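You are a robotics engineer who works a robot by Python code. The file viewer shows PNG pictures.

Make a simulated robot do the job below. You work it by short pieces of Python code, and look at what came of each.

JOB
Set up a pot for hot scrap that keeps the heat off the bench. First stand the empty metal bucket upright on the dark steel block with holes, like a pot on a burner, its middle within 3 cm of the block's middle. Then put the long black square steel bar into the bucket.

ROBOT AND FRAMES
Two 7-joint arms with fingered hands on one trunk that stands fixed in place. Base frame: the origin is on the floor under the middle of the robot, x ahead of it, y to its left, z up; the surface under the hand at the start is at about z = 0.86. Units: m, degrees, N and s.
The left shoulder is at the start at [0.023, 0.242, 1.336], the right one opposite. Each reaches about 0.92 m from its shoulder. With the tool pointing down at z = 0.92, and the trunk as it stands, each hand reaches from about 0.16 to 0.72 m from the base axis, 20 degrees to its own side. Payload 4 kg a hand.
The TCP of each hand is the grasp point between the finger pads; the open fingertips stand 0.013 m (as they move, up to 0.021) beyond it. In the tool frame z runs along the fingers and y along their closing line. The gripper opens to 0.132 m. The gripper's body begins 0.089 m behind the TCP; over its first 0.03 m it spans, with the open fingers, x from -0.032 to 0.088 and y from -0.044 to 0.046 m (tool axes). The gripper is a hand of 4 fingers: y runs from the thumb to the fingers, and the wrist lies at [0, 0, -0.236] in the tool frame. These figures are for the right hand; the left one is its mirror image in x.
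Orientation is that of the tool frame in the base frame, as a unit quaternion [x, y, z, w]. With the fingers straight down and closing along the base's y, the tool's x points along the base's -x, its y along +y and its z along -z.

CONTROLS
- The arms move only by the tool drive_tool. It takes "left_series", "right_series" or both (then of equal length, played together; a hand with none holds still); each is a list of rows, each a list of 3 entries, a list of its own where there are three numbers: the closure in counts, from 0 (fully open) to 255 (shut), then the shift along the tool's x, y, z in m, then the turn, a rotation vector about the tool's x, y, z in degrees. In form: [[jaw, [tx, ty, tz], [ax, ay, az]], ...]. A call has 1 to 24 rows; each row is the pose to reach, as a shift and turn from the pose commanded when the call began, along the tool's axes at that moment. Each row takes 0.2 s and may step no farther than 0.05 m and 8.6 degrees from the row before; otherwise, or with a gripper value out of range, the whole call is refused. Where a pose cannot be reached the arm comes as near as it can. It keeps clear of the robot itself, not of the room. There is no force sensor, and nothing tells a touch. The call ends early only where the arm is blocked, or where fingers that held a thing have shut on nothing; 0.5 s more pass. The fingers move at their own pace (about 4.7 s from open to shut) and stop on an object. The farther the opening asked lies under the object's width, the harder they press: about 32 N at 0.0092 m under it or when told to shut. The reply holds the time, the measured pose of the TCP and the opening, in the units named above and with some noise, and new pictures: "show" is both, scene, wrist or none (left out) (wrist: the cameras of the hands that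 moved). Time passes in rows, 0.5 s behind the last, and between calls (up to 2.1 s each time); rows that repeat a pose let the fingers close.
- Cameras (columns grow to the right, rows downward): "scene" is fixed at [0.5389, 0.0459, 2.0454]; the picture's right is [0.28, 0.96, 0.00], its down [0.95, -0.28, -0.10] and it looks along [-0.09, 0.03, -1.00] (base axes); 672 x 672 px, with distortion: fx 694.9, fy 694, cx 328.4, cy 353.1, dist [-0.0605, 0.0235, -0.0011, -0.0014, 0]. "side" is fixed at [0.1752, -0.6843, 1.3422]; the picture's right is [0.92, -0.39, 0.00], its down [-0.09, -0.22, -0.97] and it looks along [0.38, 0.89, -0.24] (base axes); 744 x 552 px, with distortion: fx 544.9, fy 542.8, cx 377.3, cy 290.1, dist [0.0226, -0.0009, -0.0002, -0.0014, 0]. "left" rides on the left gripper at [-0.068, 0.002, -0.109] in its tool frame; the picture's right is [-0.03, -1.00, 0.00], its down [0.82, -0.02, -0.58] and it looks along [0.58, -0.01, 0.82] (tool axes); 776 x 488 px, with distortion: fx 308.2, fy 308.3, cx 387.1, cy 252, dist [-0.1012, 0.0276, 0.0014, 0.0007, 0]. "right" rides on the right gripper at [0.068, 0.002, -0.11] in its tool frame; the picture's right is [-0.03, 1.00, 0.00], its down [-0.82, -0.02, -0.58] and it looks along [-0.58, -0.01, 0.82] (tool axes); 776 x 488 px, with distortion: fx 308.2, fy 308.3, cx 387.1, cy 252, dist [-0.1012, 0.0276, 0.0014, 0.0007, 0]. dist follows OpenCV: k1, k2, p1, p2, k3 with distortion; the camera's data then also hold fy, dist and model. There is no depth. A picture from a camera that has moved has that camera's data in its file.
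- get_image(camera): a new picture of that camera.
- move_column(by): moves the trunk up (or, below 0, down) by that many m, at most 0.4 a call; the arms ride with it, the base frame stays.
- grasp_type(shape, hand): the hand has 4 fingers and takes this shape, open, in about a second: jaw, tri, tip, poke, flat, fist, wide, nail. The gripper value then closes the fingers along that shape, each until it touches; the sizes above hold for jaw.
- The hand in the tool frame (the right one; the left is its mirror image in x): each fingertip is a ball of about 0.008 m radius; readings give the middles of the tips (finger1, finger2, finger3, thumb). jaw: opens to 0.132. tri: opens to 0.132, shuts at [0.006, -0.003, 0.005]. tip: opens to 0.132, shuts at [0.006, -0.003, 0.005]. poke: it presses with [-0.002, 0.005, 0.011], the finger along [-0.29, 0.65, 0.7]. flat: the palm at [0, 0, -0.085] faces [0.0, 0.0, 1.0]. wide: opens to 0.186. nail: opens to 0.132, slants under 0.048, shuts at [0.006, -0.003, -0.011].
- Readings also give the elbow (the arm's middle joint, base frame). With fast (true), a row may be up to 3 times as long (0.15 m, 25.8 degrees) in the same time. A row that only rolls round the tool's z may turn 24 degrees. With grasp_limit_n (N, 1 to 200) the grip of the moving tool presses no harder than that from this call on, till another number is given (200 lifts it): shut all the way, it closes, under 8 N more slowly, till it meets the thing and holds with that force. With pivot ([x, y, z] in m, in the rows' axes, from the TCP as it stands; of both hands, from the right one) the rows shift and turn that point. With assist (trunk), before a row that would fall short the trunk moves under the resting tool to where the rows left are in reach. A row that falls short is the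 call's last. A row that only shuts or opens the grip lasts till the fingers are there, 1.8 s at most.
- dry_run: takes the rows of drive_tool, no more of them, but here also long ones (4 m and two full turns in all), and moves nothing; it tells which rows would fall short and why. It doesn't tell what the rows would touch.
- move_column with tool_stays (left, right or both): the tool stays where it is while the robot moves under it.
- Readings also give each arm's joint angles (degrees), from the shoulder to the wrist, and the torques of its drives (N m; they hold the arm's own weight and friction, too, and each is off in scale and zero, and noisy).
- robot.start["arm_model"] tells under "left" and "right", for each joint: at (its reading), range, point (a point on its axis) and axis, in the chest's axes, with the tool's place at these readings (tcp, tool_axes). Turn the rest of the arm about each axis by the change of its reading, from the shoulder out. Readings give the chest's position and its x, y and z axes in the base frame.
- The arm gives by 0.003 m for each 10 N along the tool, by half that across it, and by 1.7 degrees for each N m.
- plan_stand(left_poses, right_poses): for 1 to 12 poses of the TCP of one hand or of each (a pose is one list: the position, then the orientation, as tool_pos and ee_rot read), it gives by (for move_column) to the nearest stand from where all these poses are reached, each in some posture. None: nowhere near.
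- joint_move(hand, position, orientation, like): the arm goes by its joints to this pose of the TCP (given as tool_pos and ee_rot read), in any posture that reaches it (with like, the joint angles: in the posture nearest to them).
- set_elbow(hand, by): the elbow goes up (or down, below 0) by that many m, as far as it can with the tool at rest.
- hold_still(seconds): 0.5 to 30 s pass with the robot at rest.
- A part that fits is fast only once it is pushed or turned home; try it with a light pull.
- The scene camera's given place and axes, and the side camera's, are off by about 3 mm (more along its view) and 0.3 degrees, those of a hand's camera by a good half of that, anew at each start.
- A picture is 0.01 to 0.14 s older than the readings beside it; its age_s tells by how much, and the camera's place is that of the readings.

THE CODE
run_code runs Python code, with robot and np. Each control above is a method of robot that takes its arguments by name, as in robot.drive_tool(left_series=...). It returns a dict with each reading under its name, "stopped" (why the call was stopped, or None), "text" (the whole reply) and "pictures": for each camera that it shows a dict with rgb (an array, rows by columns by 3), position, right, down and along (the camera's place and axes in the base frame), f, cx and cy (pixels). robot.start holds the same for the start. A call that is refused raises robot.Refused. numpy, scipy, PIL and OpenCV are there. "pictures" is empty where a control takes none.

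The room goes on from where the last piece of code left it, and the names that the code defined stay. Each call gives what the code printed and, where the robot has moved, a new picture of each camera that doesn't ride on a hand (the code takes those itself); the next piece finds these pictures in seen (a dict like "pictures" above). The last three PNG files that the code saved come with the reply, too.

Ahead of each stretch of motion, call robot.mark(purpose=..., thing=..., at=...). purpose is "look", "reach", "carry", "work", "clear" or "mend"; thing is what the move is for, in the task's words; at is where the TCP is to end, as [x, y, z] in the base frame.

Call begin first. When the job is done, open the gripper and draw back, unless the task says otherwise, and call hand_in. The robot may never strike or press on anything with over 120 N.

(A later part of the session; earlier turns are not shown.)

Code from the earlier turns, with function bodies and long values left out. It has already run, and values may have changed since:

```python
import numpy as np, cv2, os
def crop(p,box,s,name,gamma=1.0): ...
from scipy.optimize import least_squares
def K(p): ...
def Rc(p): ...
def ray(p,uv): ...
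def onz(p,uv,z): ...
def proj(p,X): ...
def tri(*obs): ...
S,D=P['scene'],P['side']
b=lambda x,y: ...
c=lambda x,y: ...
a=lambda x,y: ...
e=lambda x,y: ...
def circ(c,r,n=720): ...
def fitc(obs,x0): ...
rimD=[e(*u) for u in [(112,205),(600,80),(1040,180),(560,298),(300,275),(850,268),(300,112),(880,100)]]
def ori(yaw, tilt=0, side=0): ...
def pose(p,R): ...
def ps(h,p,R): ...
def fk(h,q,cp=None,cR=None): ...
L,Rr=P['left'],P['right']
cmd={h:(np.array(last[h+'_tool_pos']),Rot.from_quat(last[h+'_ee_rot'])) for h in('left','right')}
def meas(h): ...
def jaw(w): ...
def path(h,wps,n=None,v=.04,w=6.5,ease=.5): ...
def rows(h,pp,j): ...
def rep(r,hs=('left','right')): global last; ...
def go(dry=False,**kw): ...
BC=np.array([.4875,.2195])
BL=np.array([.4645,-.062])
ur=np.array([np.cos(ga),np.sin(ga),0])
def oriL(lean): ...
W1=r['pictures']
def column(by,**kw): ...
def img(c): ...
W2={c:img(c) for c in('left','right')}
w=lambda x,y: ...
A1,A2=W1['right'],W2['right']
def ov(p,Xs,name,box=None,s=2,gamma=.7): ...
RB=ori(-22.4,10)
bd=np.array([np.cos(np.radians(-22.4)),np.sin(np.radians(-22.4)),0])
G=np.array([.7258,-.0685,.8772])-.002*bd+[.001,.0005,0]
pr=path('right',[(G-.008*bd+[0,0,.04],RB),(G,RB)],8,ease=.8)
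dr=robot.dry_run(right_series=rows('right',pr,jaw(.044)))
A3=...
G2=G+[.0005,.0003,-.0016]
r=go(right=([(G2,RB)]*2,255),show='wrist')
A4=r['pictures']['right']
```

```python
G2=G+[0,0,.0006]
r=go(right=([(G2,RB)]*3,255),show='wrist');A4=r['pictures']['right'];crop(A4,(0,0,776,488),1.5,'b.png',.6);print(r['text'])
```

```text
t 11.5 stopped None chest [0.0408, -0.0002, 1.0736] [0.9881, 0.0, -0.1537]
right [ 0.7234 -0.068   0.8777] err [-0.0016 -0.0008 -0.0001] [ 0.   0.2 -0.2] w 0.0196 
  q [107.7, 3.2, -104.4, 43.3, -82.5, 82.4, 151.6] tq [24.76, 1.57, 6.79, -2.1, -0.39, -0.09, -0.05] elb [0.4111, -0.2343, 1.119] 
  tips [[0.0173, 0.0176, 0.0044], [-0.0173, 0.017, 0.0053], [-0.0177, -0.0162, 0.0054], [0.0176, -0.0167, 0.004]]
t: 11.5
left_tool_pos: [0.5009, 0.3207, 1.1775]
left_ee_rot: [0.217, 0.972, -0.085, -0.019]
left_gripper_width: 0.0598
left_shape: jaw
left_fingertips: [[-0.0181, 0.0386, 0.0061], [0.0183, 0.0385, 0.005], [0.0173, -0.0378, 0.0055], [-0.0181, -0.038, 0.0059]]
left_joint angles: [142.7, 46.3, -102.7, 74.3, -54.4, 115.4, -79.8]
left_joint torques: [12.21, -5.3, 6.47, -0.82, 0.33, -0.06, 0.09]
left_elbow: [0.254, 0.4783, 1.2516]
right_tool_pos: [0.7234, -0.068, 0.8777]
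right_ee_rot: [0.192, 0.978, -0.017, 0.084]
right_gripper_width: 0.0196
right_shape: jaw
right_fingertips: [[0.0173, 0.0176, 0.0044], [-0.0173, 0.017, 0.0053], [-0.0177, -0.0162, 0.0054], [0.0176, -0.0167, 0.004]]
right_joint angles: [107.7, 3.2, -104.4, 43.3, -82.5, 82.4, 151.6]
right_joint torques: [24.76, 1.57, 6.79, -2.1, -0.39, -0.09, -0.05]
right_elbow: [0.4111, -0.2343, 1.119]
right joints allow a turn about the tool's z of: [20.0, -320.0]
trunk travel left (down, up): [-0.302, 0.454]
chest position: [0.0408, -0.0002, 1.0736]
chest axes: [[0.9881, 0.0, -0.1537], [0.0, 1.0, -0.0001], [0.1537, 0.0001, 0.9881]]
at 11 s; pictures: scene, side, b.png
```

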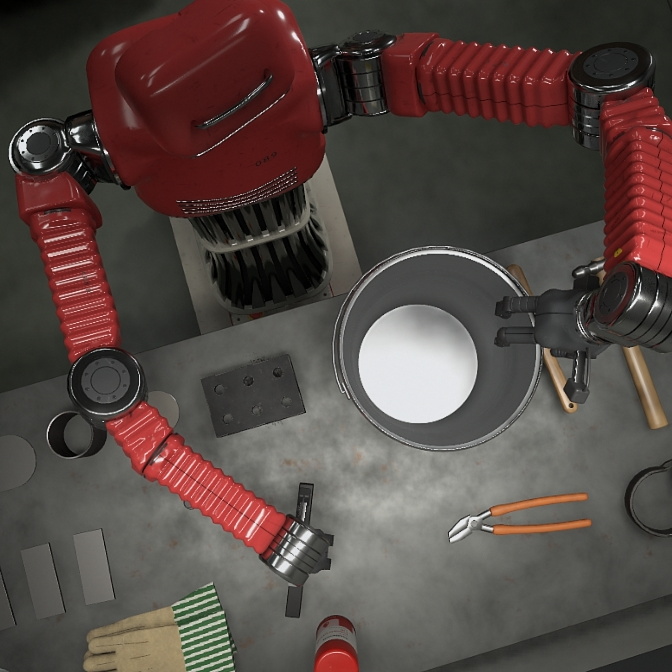

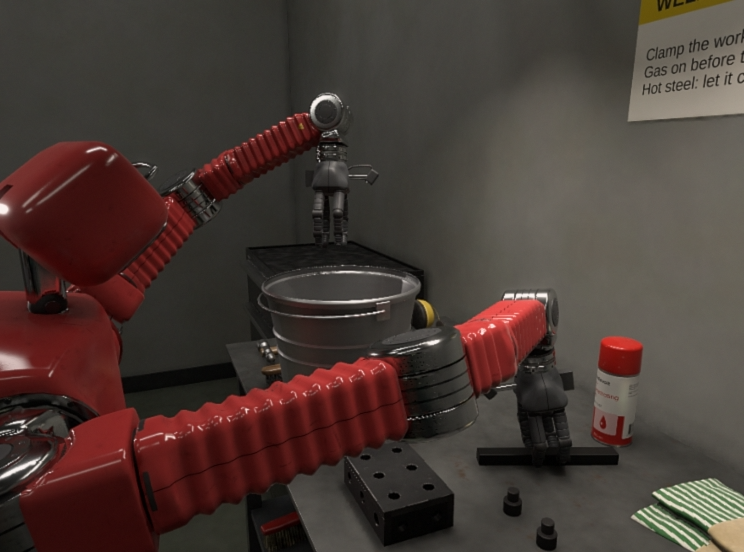

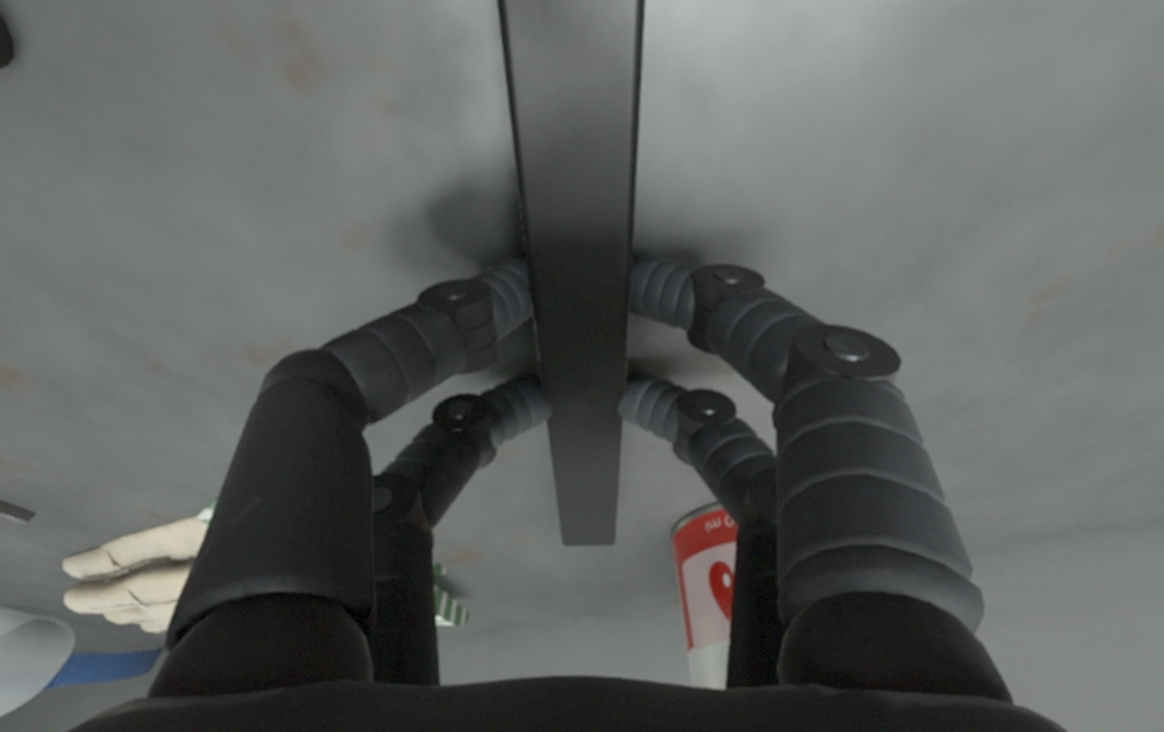

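```python
Tg=meas('right')
PARK=np.array([.53,-.39,1.04])
robot.mark(purpose='carry',thing='long black square steel bar',at=PARK.tolist())
pr=path('right',[(G2+[-.006,0,.045],RB)],5,ease=.9)
r=go(right=(pr,255),show='wrist');A5=r['pictures']['right'];crop(A5,(0,0,776,488),1.5,'b.png',.6)
```

```text
t 13.6 stopped None chest [0.0413, -0.0004, 1.0736] [0.988, 0.0, -0.1542]
right [ 0.7163 -0.0681  0.9231] err [-0.0027 -0.0009  0.0003] [ 0.   0.2 -0.2] w 0.0196 
  q [111.6, 4.0, -103.0, 44.8, -81.3, 86.2, 152.0] tq [28.54, 0.83, 8.31, -3.41, -0.43, -0.32, -0.02] elb [0.4059, -0.238, 1.1455] 
  tips [[0.0173, 0.0176, 0.0044], [-0.0173, 0.017, 0.0053], [-0.0177, -0.0162, 0.0054], [0.0176, -0.0167, 0.004]]
at 14 s; pictures: scene, side, b.png
```

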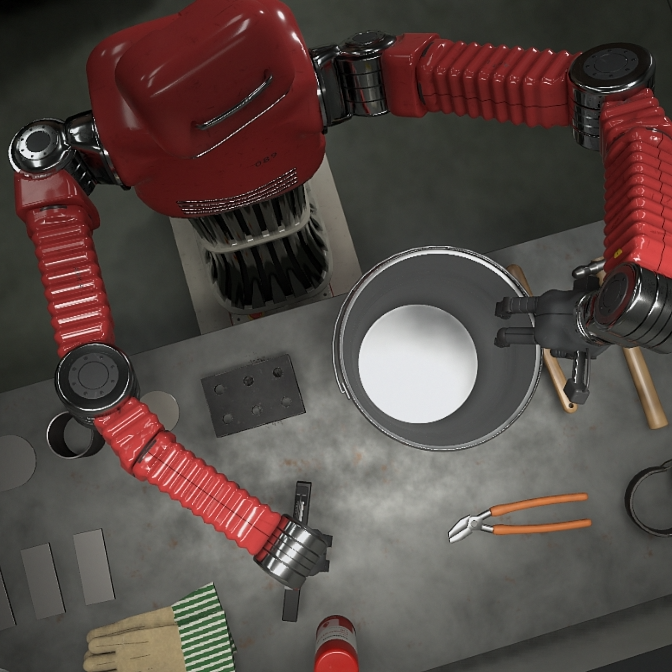

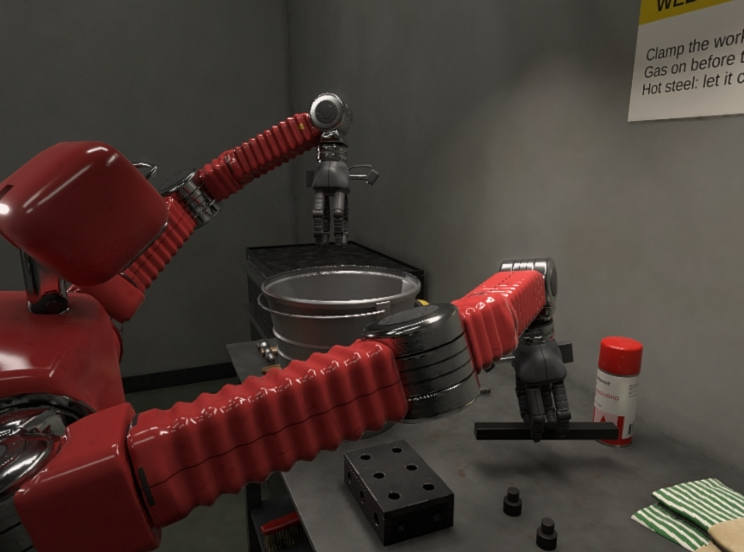

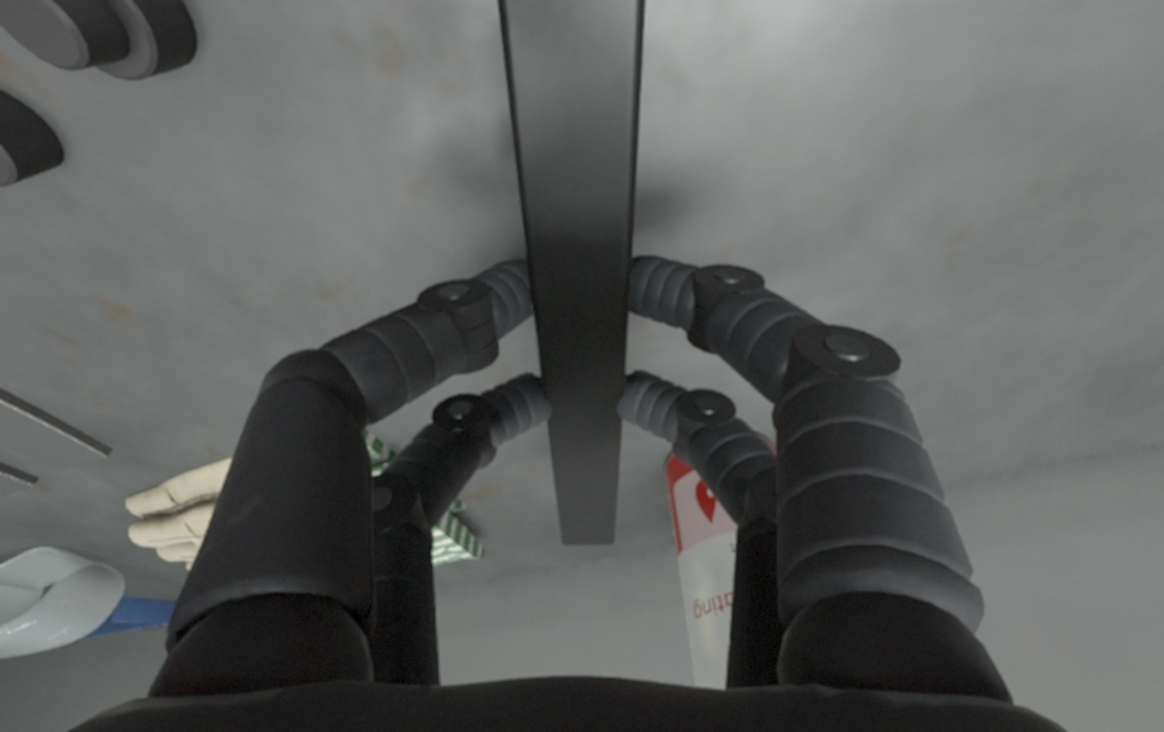

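```python
def totool(p,T):
    q=dict(p);Ri=T[1].inv();q['position']=Ri.apply(p['position']-T[0])
    for k in('right','down','along'): q[k]=Ri.apply(p[k])
    return q
def onx(p,uv,x):
    d=ray(p,uv);o=p['position'];return o+d*(x-o[0])/d[0]
At=totool(A5,meas('right'))
for n,u in [('pip20',(845,348)),('dip20',(728,278)),('pip44',(889,353)),('dip44',(775,280)),('pip60',(915,360)),('dip60',(805,282))]: print(n,onx(At,w(*u),.028).round(4))
for u in [(778,600),(778,500),(778,420),(740,385),(690,328),(655,315)]: print(u,onx(At,w(*u),.018).round(4))
for u in [(372,600),(372,500),(372,425),(420,392),(497,335)]: print(u,onx(At,w(*u),.018).round(4))
B1,B2=W1['left'],W2['left']
v=lambda x,y:(x/1.7-.5,y/1.7-.5)
rim2=[v(*u) for u in [(540,10),(520,170),(545,320),(640,440),(790,500),(1070,385),(1180,262),(1290,70)]]
rim1=[w(*u) for u in [(497,5),(476,100),(510,208),(620,262),(735,215),(785,100),(772,10)]]
print(fitc([(B1,rim1),(B2,rim2)],[.49,.2,1.1,.13]))
print(fitc([(B1,rim1),(B2,rim2),(D,rimD)],[.49,.2,1.1,.13]))
bot2=[v(*u) for u in [(589,130),(612,35),(710,265),(855,100),(825,10),(805,222),(620,222)]]
bot1=[w(*u) for u in [(507,90),(583,3),(661,88),(583,176)]]
print(fitc([(B1,bot1),(B2,bot2)],[.49,.2,.86,.1]))
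for p_,us in((B1,bot1),(B2,bot2)):
    X=np.array([onz(p_,u,.864) for u in us]);print(least_squares(lambda x:np.linalg.norm(X[:,:2]-x[:2],axis=1)-x[2],[.48,.2,.1]).x)
hs=[(568,107),(610,107),(653,106),(569,152),(610,151),(650,150)]
print('block from right cam',np.mean([onz(Rr,w(*u),.911) for u in hs],0))
print('left cam holes',onz(B1,w(807,40),.911),onz(B1,w(844,24),.911))
print('pins',tri((A1,w(454,62)),(A2,w(331,180)))[0],tri((S,b(240,686)),(D,c(850,752)))[0],onz(A2,w(331,180),.905))
```

```text
pip20 [ 0.028   0.046  -0.0449]
dip20 [ 0.028   0.0336 -0.015 ]
pip44 [ 0.028   0.0529 -0.0467]
dip44 [ 0.028   0.0437 -0.0163]
pip60 [ 0.028   0.0563 -0.0489]
dip60 [ 0.028   0.0501 -0.0175]
(778, 600) [ 0.018   0.0236 -0.083 ]
(778, 500) [ 0.018   0.0284 -0.0684]
(778, 420) [ 0.018   0.0342 -0.0515]
(740, 385) [ 0.018   0.0304 -0.0413]
(690, 328) [ 0.018   0.0253 -0.0194]
(655, 315) [ 0.018   0.0182 -0.0128]
(372, 600) [ 0.018  -0.0238 -0.0824]
(372, 500) [ 0.018  -0.0293 -0.0673]
(372, 425) [ 0.018  -0.0355 -0.0507]
(420, 392) [ 0.018  -0.0296 -0.0413]
(497, 335) [ 0.018  -0.018  -0.0205]
(array([0.4859, 0.2084, 1.1136, 0.1378]), array([-1.3, -2.1, -0.7, -1.6,  2.2,  0.8, -1.3,  0.3,  0.1,  2.7, -1.5,
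        0.6, -1.3, -0.5,  0.9]))
(array([0.4867, 0.2099, 1.1164, 0.1359]), array([-1. , -2. , -0.6, -1.1,  3.1,  2.1,  0.2,  0.6,  0.1,  2.4, -2.2,
       -0.2, -2.1, -1.2,  0.1,  2.3,  1. , -1.7, -0.6, -1.2, -1.8,  0.3,
        1. ]))
(array([0.4844, 0.2064, 0.8544, 0.1046]), array([-0.8, -0.5,  0.2, -0.3, -0.5,  0.3,  0.3,  0.3,  0.4, -1.1,  1.1]))
[0.48511322 0.20689077 0.10254353]
[0.48665235 0.20895699 0.10235824]
block from right cam [ 0.45824135 -0.06999988  0.911     ]
left cam holes [ 0.4399159  -0.07355189  0.911     ] [ 0.43879607 -0.1249601   0.911     ]
pins [ 0.5986 -0.1508  0.8954] [ 0.6055 -0.1436  0.8897] [ 0.59770769 -0.14447672  0.905     ]
at 14 s; pictures: none, as the robot has not moved
```

```python
BCL=np.array([.486,.2095,0]);BLL=BCL+np.r_[BL-BC,0];print(BLL)
PARK=np.array([.53,-.32,1.01]);RP=ori(50,8)
pr=path('right',[([.685,-.10,.975],ori(-15,10)),(PARK,RP)],14)
pl=path('left',[(BCL+.138*ur+[0,0,1.165],oriL(18))],14)
dr=robot.dry_run(right_series=rows('right',pr,255),left_series=rows('left',pl,jaw(.05)));print(dr['text'])
if 'every row is in reach' in dr['text']:
    robot.mark(purpose='carry',thing='long black square steel bar',at=PARK.tolist())
    r=go(right=(pr,255),left=(pl,jaw(.05)),show='wrist');W3=r['pictures']
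    crop(W3['right'],(0,0,776,488),1.5,'b.png',.6)
    ov(W3['left'],[circ([*BCL[:2],1.117],.135,120),circ([*BCL[:2],.864],.1025,90)],'a.png',s=1.7)
```

```text
[ 0.463 -0.072  0.   ]
every row is in reach
left fingertips at the last pose, as now bent (base frame): [[0.575, 0.358, 1.15], [0.542, 0.373, 1.15], [0.512, 0.307, 1.173], [0.544, 0.292, 1.172]]
right fingertips at the last pose, as now bent (base frame): [[0.504, -0.322, 1.005], [0.527, -0.295, 1.009], [0.552, -0.316, 1.009], [0.529, -0.343, 1.005]]
t 17.5 stopped None chest [0.0409, -0.0006, 1.0742] [0.9882, 0.0001, -0.1534]
left [0.5438 0.3345 1.1655] err [-0.0005 -0.0001  0.0005] [-0.1  0.4  0.1] w 0.0497 
  q [140.4, 41.0, -110.6, 57.9, -48.5, 114.8, -91.5] tq [14.86, -5.42, 6.02, -0.94, 0.5, 0.07, 0.1] elb [0.2809, 0.4527, 1.2555] 
  tips [[-0.018, 0.0331, 0.005], [0.0184, 0.0327, 0.0044], [0.0185, -0.0338, 0.0055], [-0.0178, -0.0332, 0.0052]]
right [ 0.5283 -0.3204  1.0102] err [-0.0017 -0.0004  0.0002] [0.2 0.1 0.2] w 0.0196 
  q [122.5, 59.0, -93.4, 99.0, -74.0, 96.9, 81.9] tq [19.04, -4.87, 12.55, -2.41, 0.04, -0.48, -0.03] elb [0.2511, -0.5306, 1.1556] 
  tips [[0.0173, 0.0176, 0.0044], [-0.0173, 0.017, 0.0053], [-0.0177, -0.0162, 0.0054], [0.0176, -0.0167, 0.004]]
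at 17 s; pictures: scene, side, b.png, a.png
```

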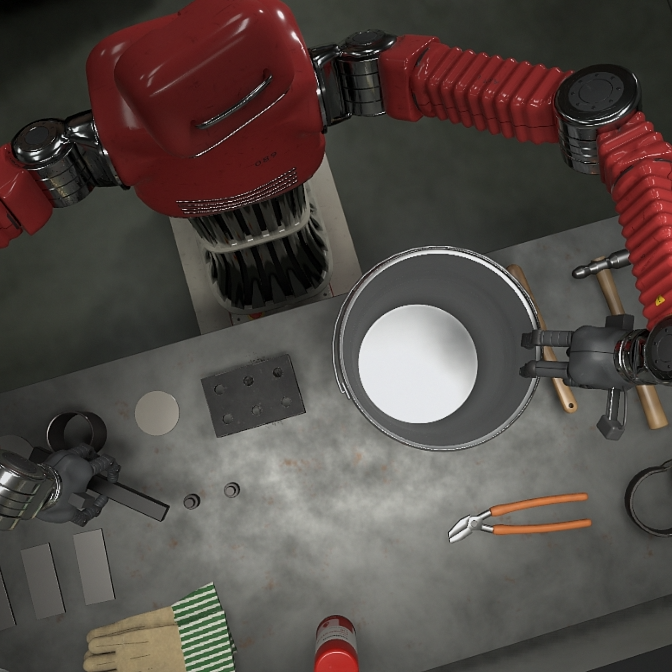

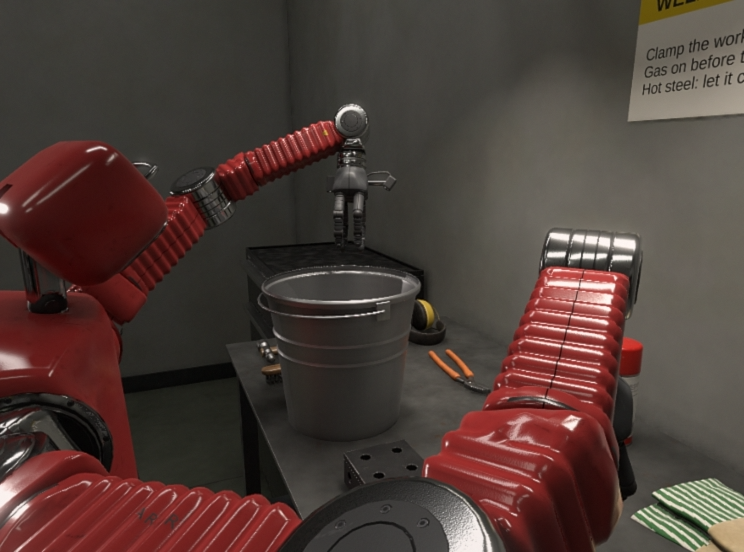

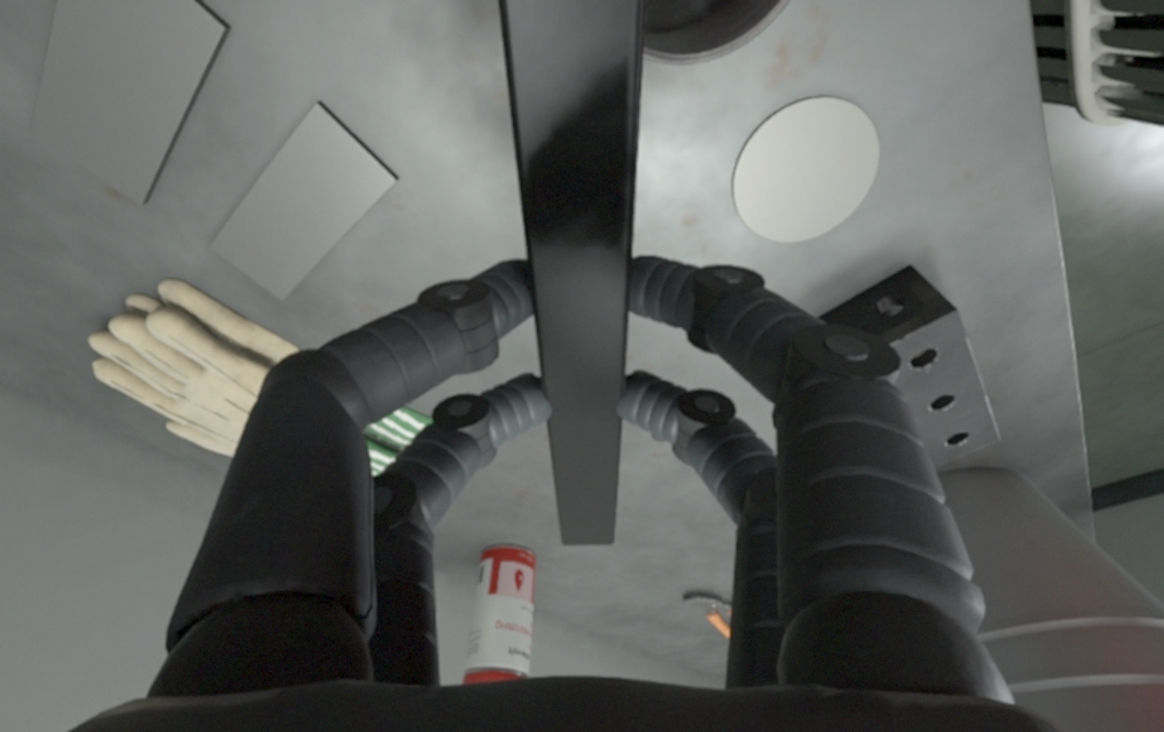

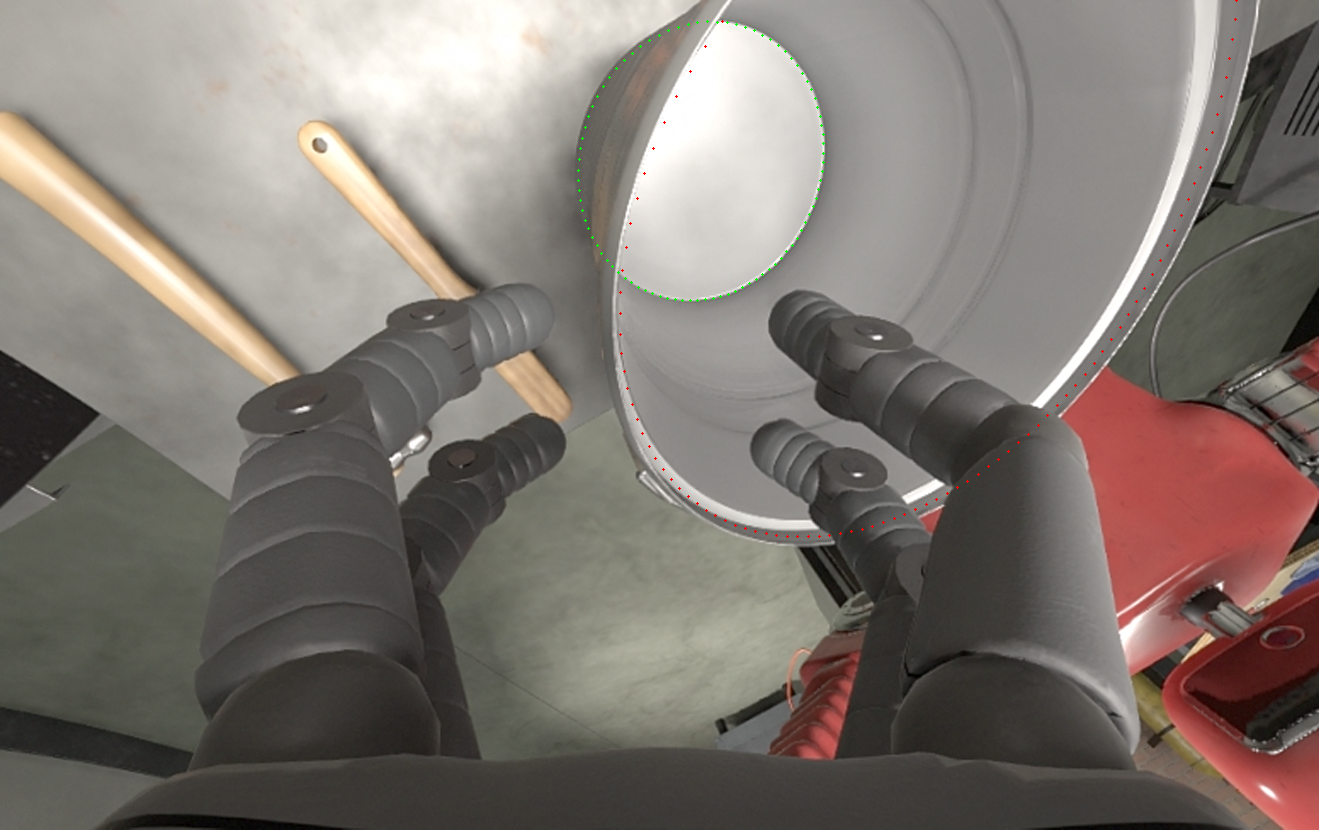

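```python
robot.mark(purpose='carry',thing='long black square steel bar',at=(PARK+[0,0,.26]).tolist())
r=column(.26,tool_stays='left')
W4={c_:img(c_) for c_ in('left','right')}
crop(W4['right'],(0,0,776,488),1.5,'b.png',.6)
ov(W4['left'],[circ([*BCL[:2],1.121],.135,120),circ([*BCL[:2],.864],.1025,90)],'a.png',s=1.7)
```

```text
t 21.8 stopped None chest [0.0049, 0.0, 1.3328] [0.9999, 0.0, -0.0143]
left [0.5446 0.3327 1.1664] err [ 0.0003 -0.0019  0.0014] [ 0.1 -0.1  0.2] w 0.0497 
  q [113.9, 49.4, -118.5, 75.7, -54.7, 85.1, -95.4] tq [16.31, -2.87, 7.66, -0.86, 0.59, 0.08, 0.13] elb [0.2586, 0.4928, 1.4182] 
  tips [[-0.018, 0.0331, 0.005], [0.0184, 0.0327, 0.0044], [0.0185, -0.0338, 0.0055], [-0.0178, -0.0332, 0.0052]]
right [ 0.5283 -0.3199  1.2719] err [-0.0017  0.0001  0.0019] [0.2 0.1 0.2] w 0.0196 
  q [97.2, 53.1, -70.6, 90.7, -84.1, 106.6, 79.9] tq [21.69, -1.65, 12.24, -0.46, 0.09, -0.5, -0.06] elb [0.258, -0.5112, 1.3686] 
  tips [[0.0173, 0.0176, 0.0044], [-0.0173, 0.017, 0.0053], [-0.0177, -0.0162, 0.0054], [0.0176, -0.0167, 0.004]]
[-0.562, 0.194]
at 22 s; pictures: scene, side, b.png, a.png
```

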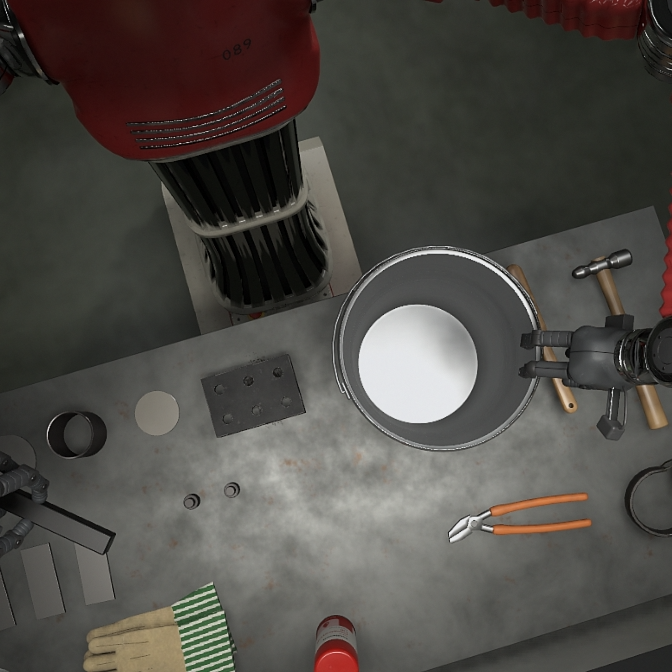

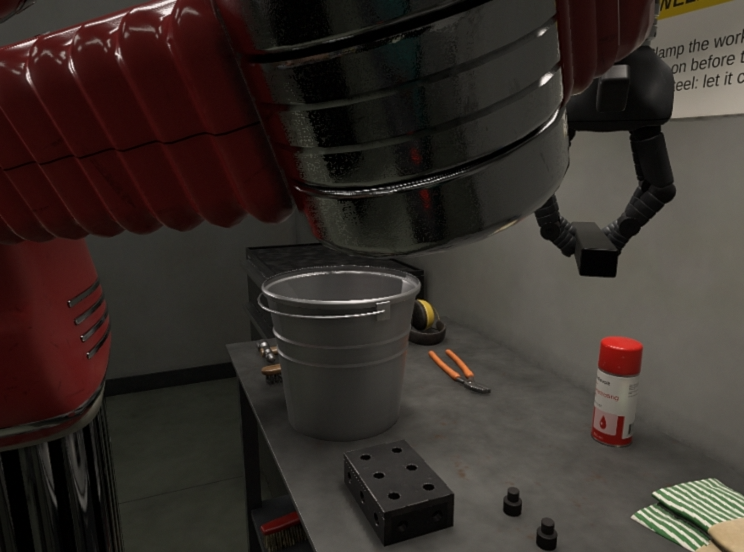

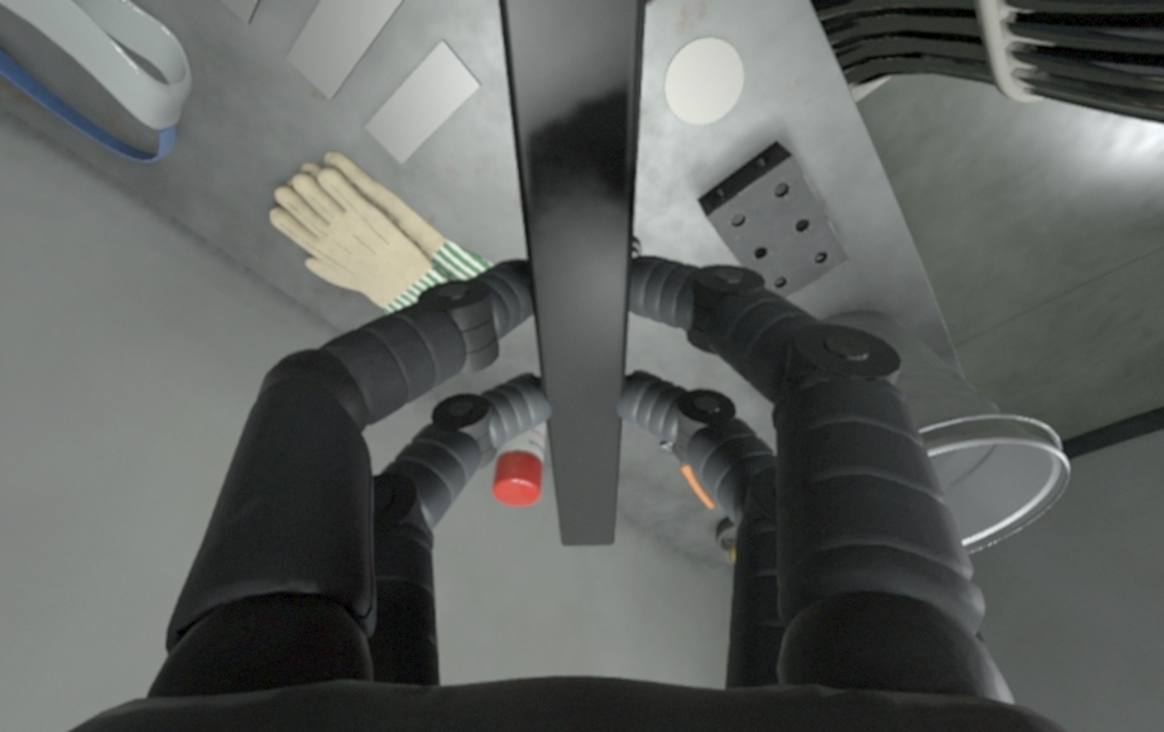

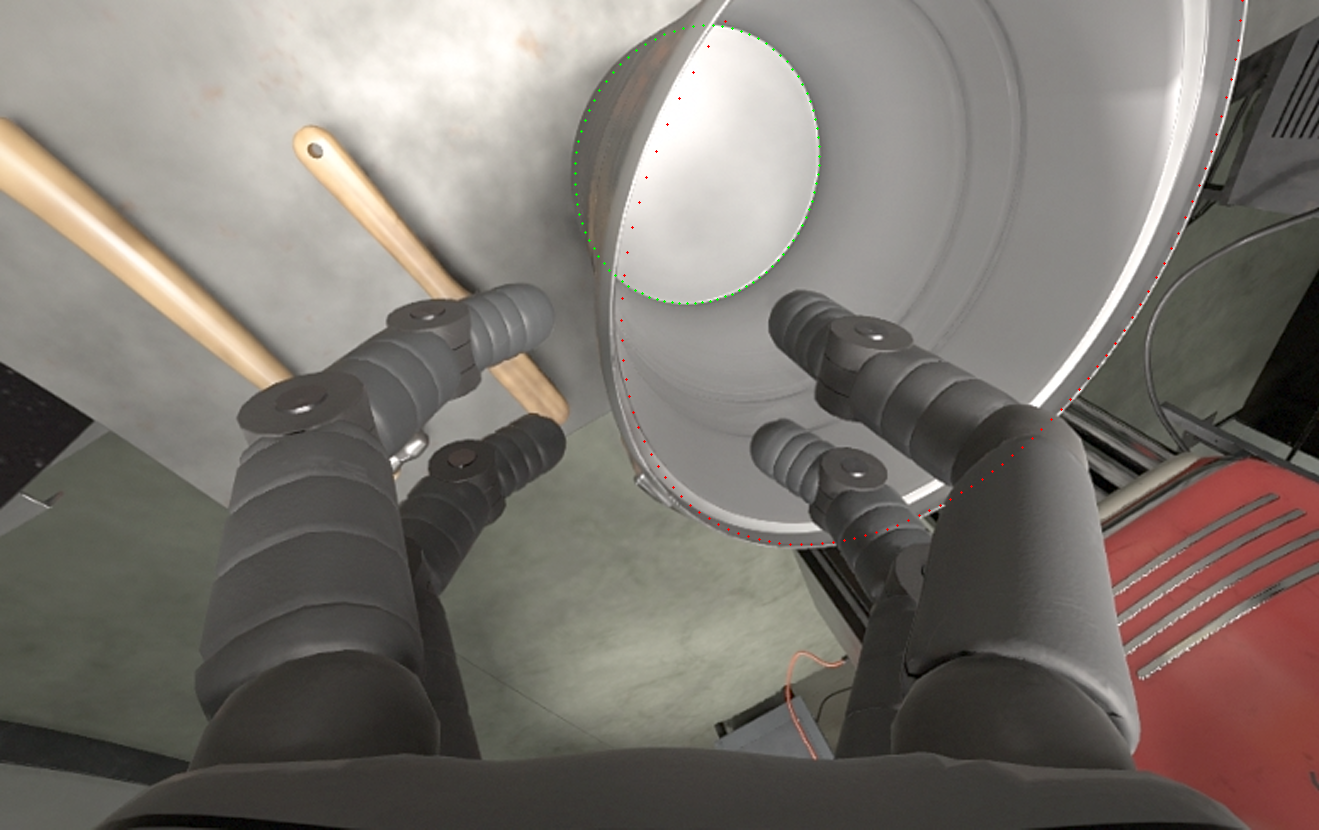

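```python
B3,B4=W3['left'],W4['left']
top3=[v(*u) for u in [(728,2),(668,105),(632,200),(616,310),(640,445),(720,523),(800,545),(1066,412),(1140,315),(1220,165),(1258,10)]]
top2=[v(*u) for u in [(541,5),(519,170),(630,445),(790,510),(1140,347),(1255,180),(1315,58)]]
print(fitc([(B3,top3),(B2,top2)],[.486,.21,1.12,.138]))
# ribs from side camera
for y in (556,668):
    d=ray(D,e(580,y));o=D['position']
    for rr in (.12,.125):
        f=lambda t:np.linalg.norm((o+d*t[0])[:2]-BC)-rr
        t=least_squares(f,[.7]).x[0];print(y,rr,(o+d*t).round(3))
crop(B4,(330,0,776,340),3,'a.png',1)
crop(seen['side'],(510,30,700,290),4,'b.png',.5)
```

```text
(array([0.4848, 0.2081, 1.1196, 0.1387]), array([ 0.6, -0.1,  0.3, -0.1,  0.7, -2.1, -0.1,  1.2, -0.1,  2. , -0.2,
        0.1, -0.2, -0. ,  0. ,  3.3,  0.4, -3.2]))
556 0.12 [0.445 0.107 1.038]
556 0.125 [0.444 0.102 1.04 ]
668 0.12 [0.445 0.107 1.005]
668 0.125 [0.443 0.103 1.008]
at 22 s; pictures: a.png, b.png
```

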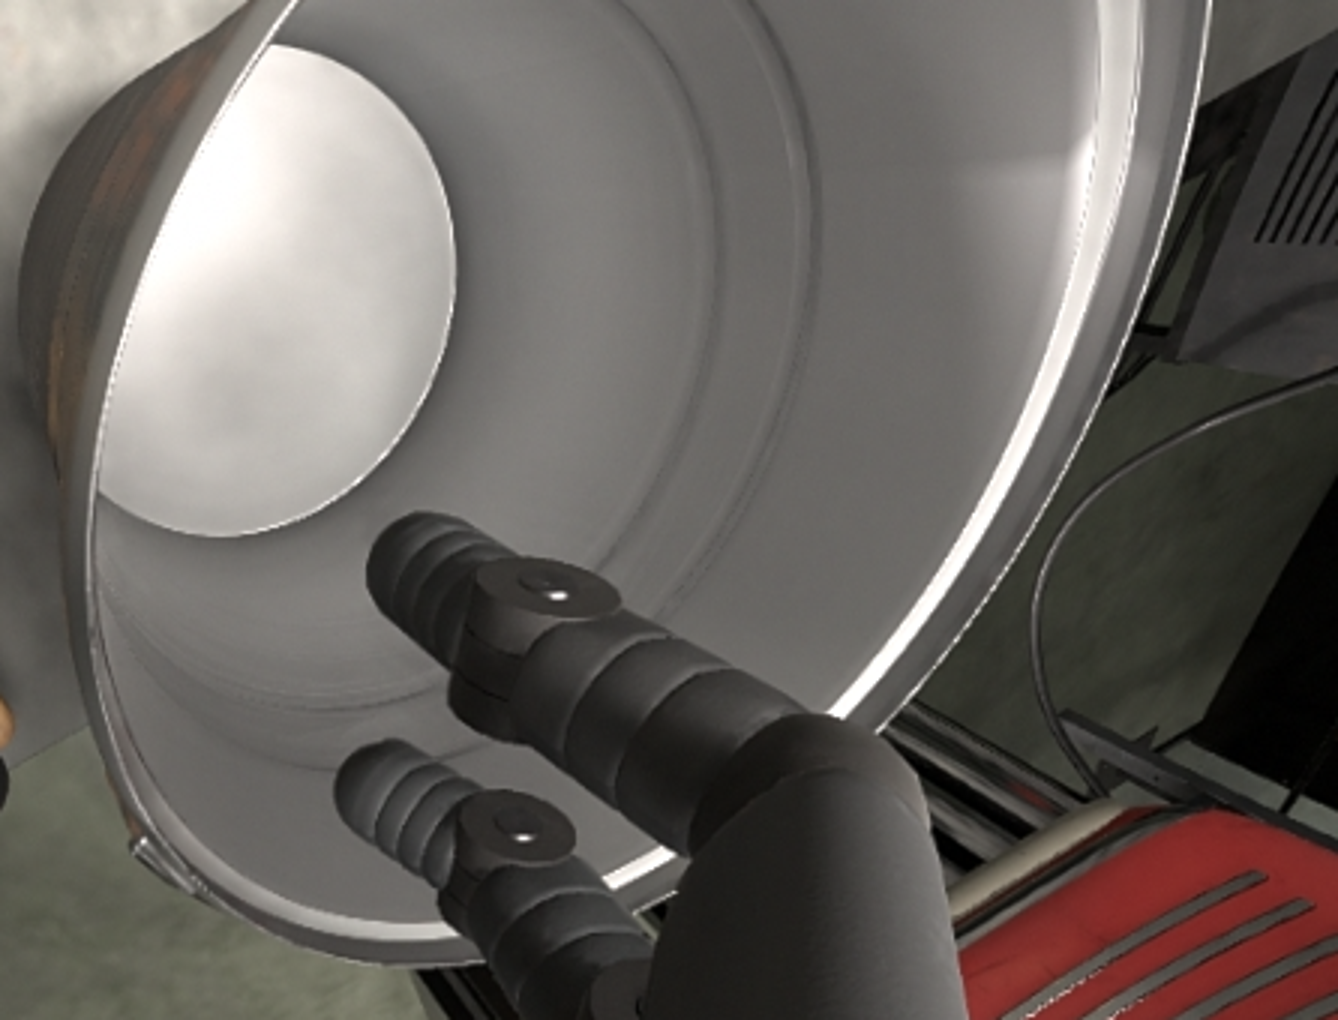

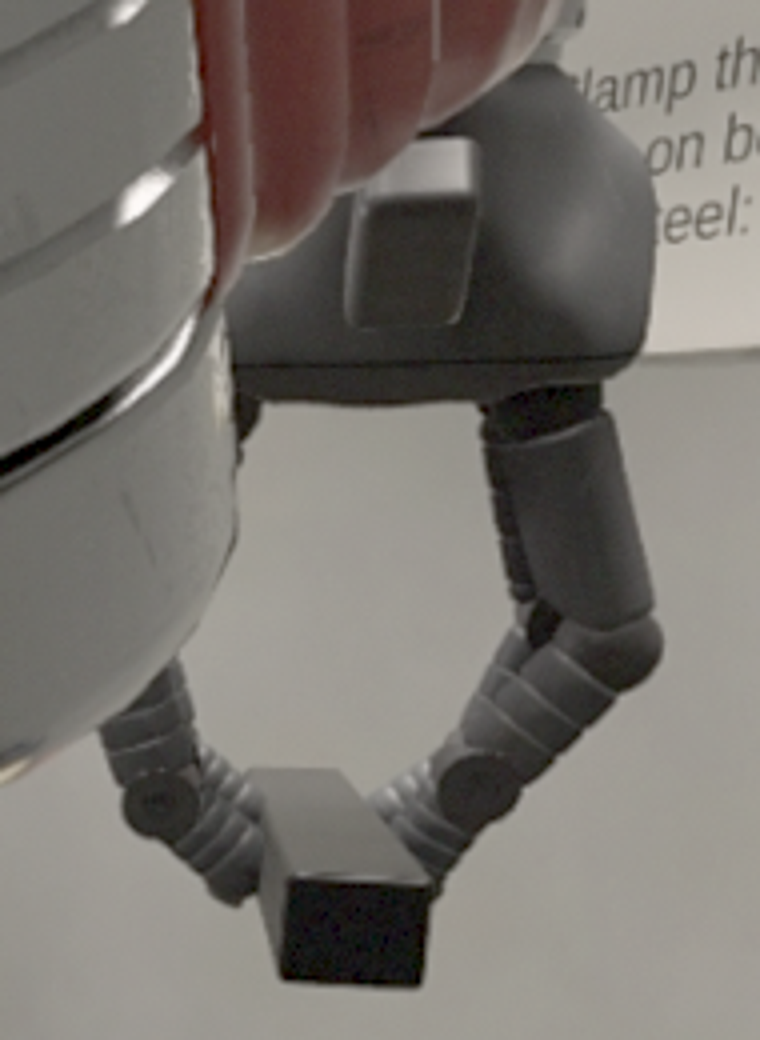

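```python
BCL=np.array([.4858,.2095,0]);BLL=BCL+np.r_[BL-BC,0]
TIP=BCL+.1255*ur+[0,0,1.045]
def LP(tip,lean):
    R=oriL(lean);return (np.array(tip)-R.apply([0,0,.005]),R)
pl=path('left',[LP(BCL+.136*ur+[0,0,1.112],20),LP(TIP,21)],7,ease=.8)
js=[jaw(.05)]*4+[jaw(.03)]*3
dr=robot.dry_run(left_series=rows('left',pl,js));print(dr['text'])
if 'every row is in reach' in dr['text']:
    robot.mark(purpose='reach',thing='empty metal bucket',at=pl[-1][0].tolist())
    r=go(left=(pl,js),show='wrist');B5=r['pictures']['left']
    ov(B5,[circ([*BCL[:2],1.121],.138,240),circ([*BCL[:2],.864],.1025,90),circ([*BCL[:2],1.045],.1255,240)],'a.png',s=1.7)
```

```text
every row is in reach
left fingertips at the last pose, as now bent (base frame): [[0.568, 0.343, 1.034], [0.535, 0.358, 1.034], [0.509, 0.302, 1.058], [0.542, 0.287, 1.058]]
t 23.6 stopped None chest [0.0047, 0.0005, 1.3344] [0.9999, 0.0, -0.0137]
left [0.5387 0.3246 1.051 ] err [-0.0009 -0.0003  0.0013] [0.1 0.1 0.3] w 0.0258 
  q [101.4, 49.3, -118.8, 75.4, -55.5, 74.2, -99.4] tq [15.78, -0.64, 7.37, -0.11, 0.49, -0.01, 0.16] elb [0.2731, 0.4922, 1.3694] 
  tips [[-0.0188, 0.0153, 0.0035], [0.0179, 0.0155, 0.0028], [0.0179, -0.0153, 0.0026], [-0.0178, -0.0173, 0.004]]
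at 24 s; pictures: scene, side, a.png
```

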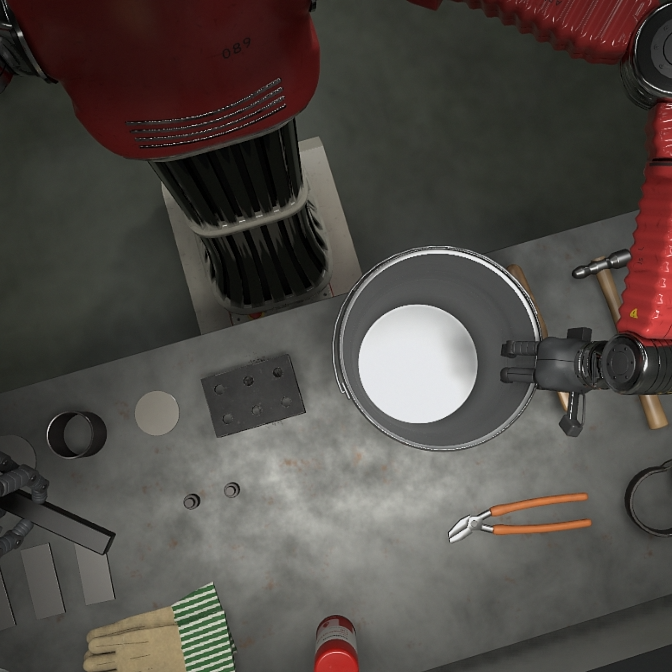

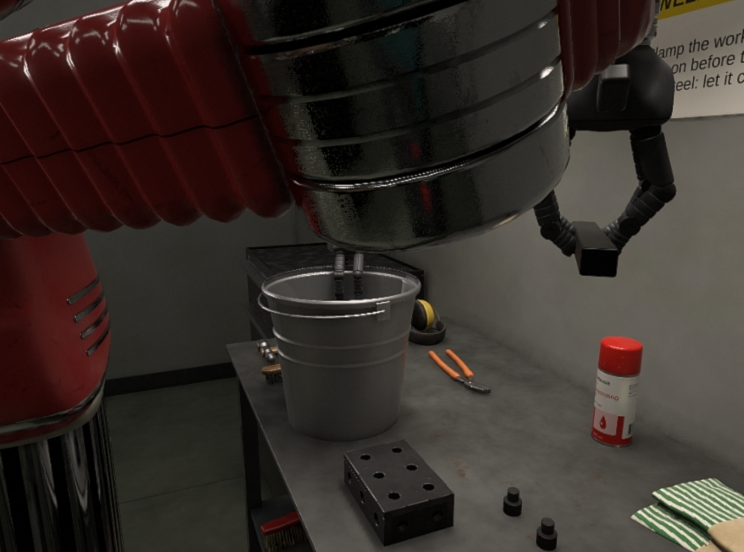

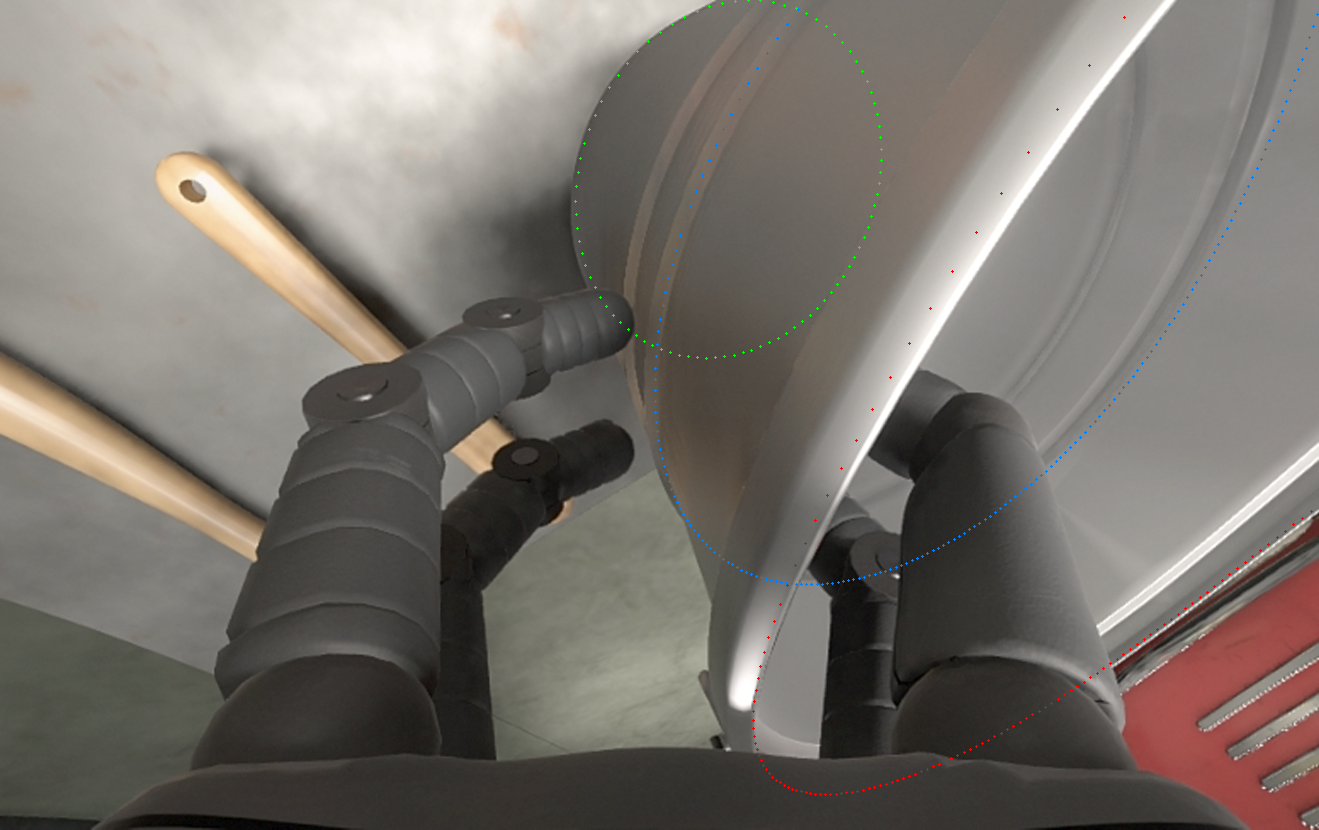

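```python
print(r['text'])
g=robot.get_image(camera='left');print(g['text'])
B5=g['pictures']['left'];crop(B5,(0,0,776,488),1.7,'a.png',.7)
Bt=totool(B5,meas('left'));print(onx(Bt,v(634,322),-.018),onx(Bt,v(634,450),.018))
```

```text
t: 23.6
left_tool_pos: [0.5387, 0.3246, 1.051]
left_ee_rot: [0.215, 0.959, -0.179, -0.04]
left_gripper_width: 0.0258
left_shape: jaw
left_fingertips: [[-0.0188, 0.0153, 0.0035], [0.0179, 0.0155, 0.0028], [0.0179, -0.0153, 0.0026], [-0.0178, -0.0173, 0.004]]
left_joint angles: [101.4, 49.3, -118.8, 75.4, -55.5, 74.2, -99.4]
left_joint torques: [15.78, -0.64, 7.37, -0.11, 0.49, -0.01, 0.16]
left_elbow: [0.2731, 0.4922, 1.3694]
right_tool_pos: [0.5283, -0.32, 1.2722]
right_ee_rot: [-0.42, 0.905, 0.029, 0.064]
right_gripper_width: 0.0196
right_shape: jaw
right_fingertips: [[0.0173, 0.0176, 0.0044], [-0.0173, 0.017, 0.0053], [-0.0177, -0.0162, 0.0054], [0.0176, -0.0167, 0.004]]
right_joint angles: [97.0, 53.2, -70.7, 90.9, -84.2, 106.3, 79.9]
right_joint torques: [21.1, -1.62, 12.28, -0.32, 0.1, -0.45, -0.12]
right_elbow: [0.2579, -0.5079, 1.3694]
left joints allow a turn about the tool's z of: [70.0, -280.0]
trunk travel left (down, up): [-0.562, 0.194]
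chest position: [0.0047, 0.0005, 1.3344]
chest axes: [[0.9999, 0.0, -0.0137], [0.0, 1.0, 0.0003], [0.0137, -0.0003, 0.9999]]
taken
[-0.018       0.00623131  0.0033075 ] [0.018      0.00616368 0.00134705]
at 24 s; pictures: a.png
```

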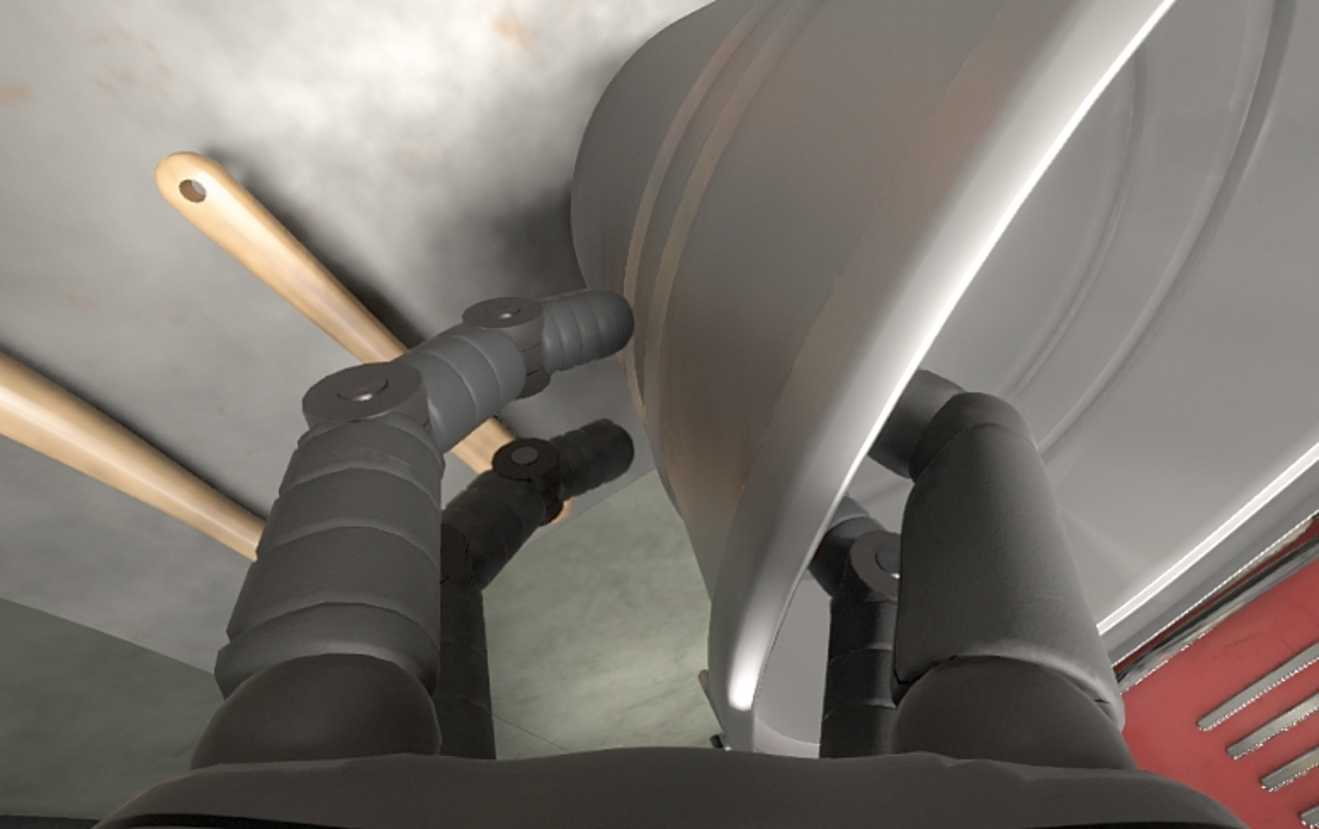

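```python
r=go(left=([cmd['left']]*2,255),show='wrist');B6=r['pictures']['left']
ov(B6,[circ([*BCL[:2],1.121],.138,240),circ([*BCL[:2],.864],.1025,90),circ([*BCL[:2],1.045],.1255,240)],'a.png',s=1.7)
```

```text
t 25.9 stopped None chest [0.0048, 0.0004, 1.3344] [0.9999, 0.0, -0.0138]
left [0.5381 0.3239 1.0505] err [-0.0015 -0.001   0.0008] [-0.2  0.1  0.3] w 0.0023 
  q [101.5, 49.3, -119.0, 75.8, -56.0, 73.9, -99.1] tq [18.02, -1.41, 9.0, -1.52, 0.9, -0.05, 0.09] elb [0.2727, 0.4949, 1.3685] 
  tips [[-0.0176, 0.0059, 0.0041], [0.0177, 0.005, 0.004], [0.0179, -0.0075, 0.0043], [-0.0176, -0.008, 0.0043]]
at 26 s; pictures: scene, side, a.png
```

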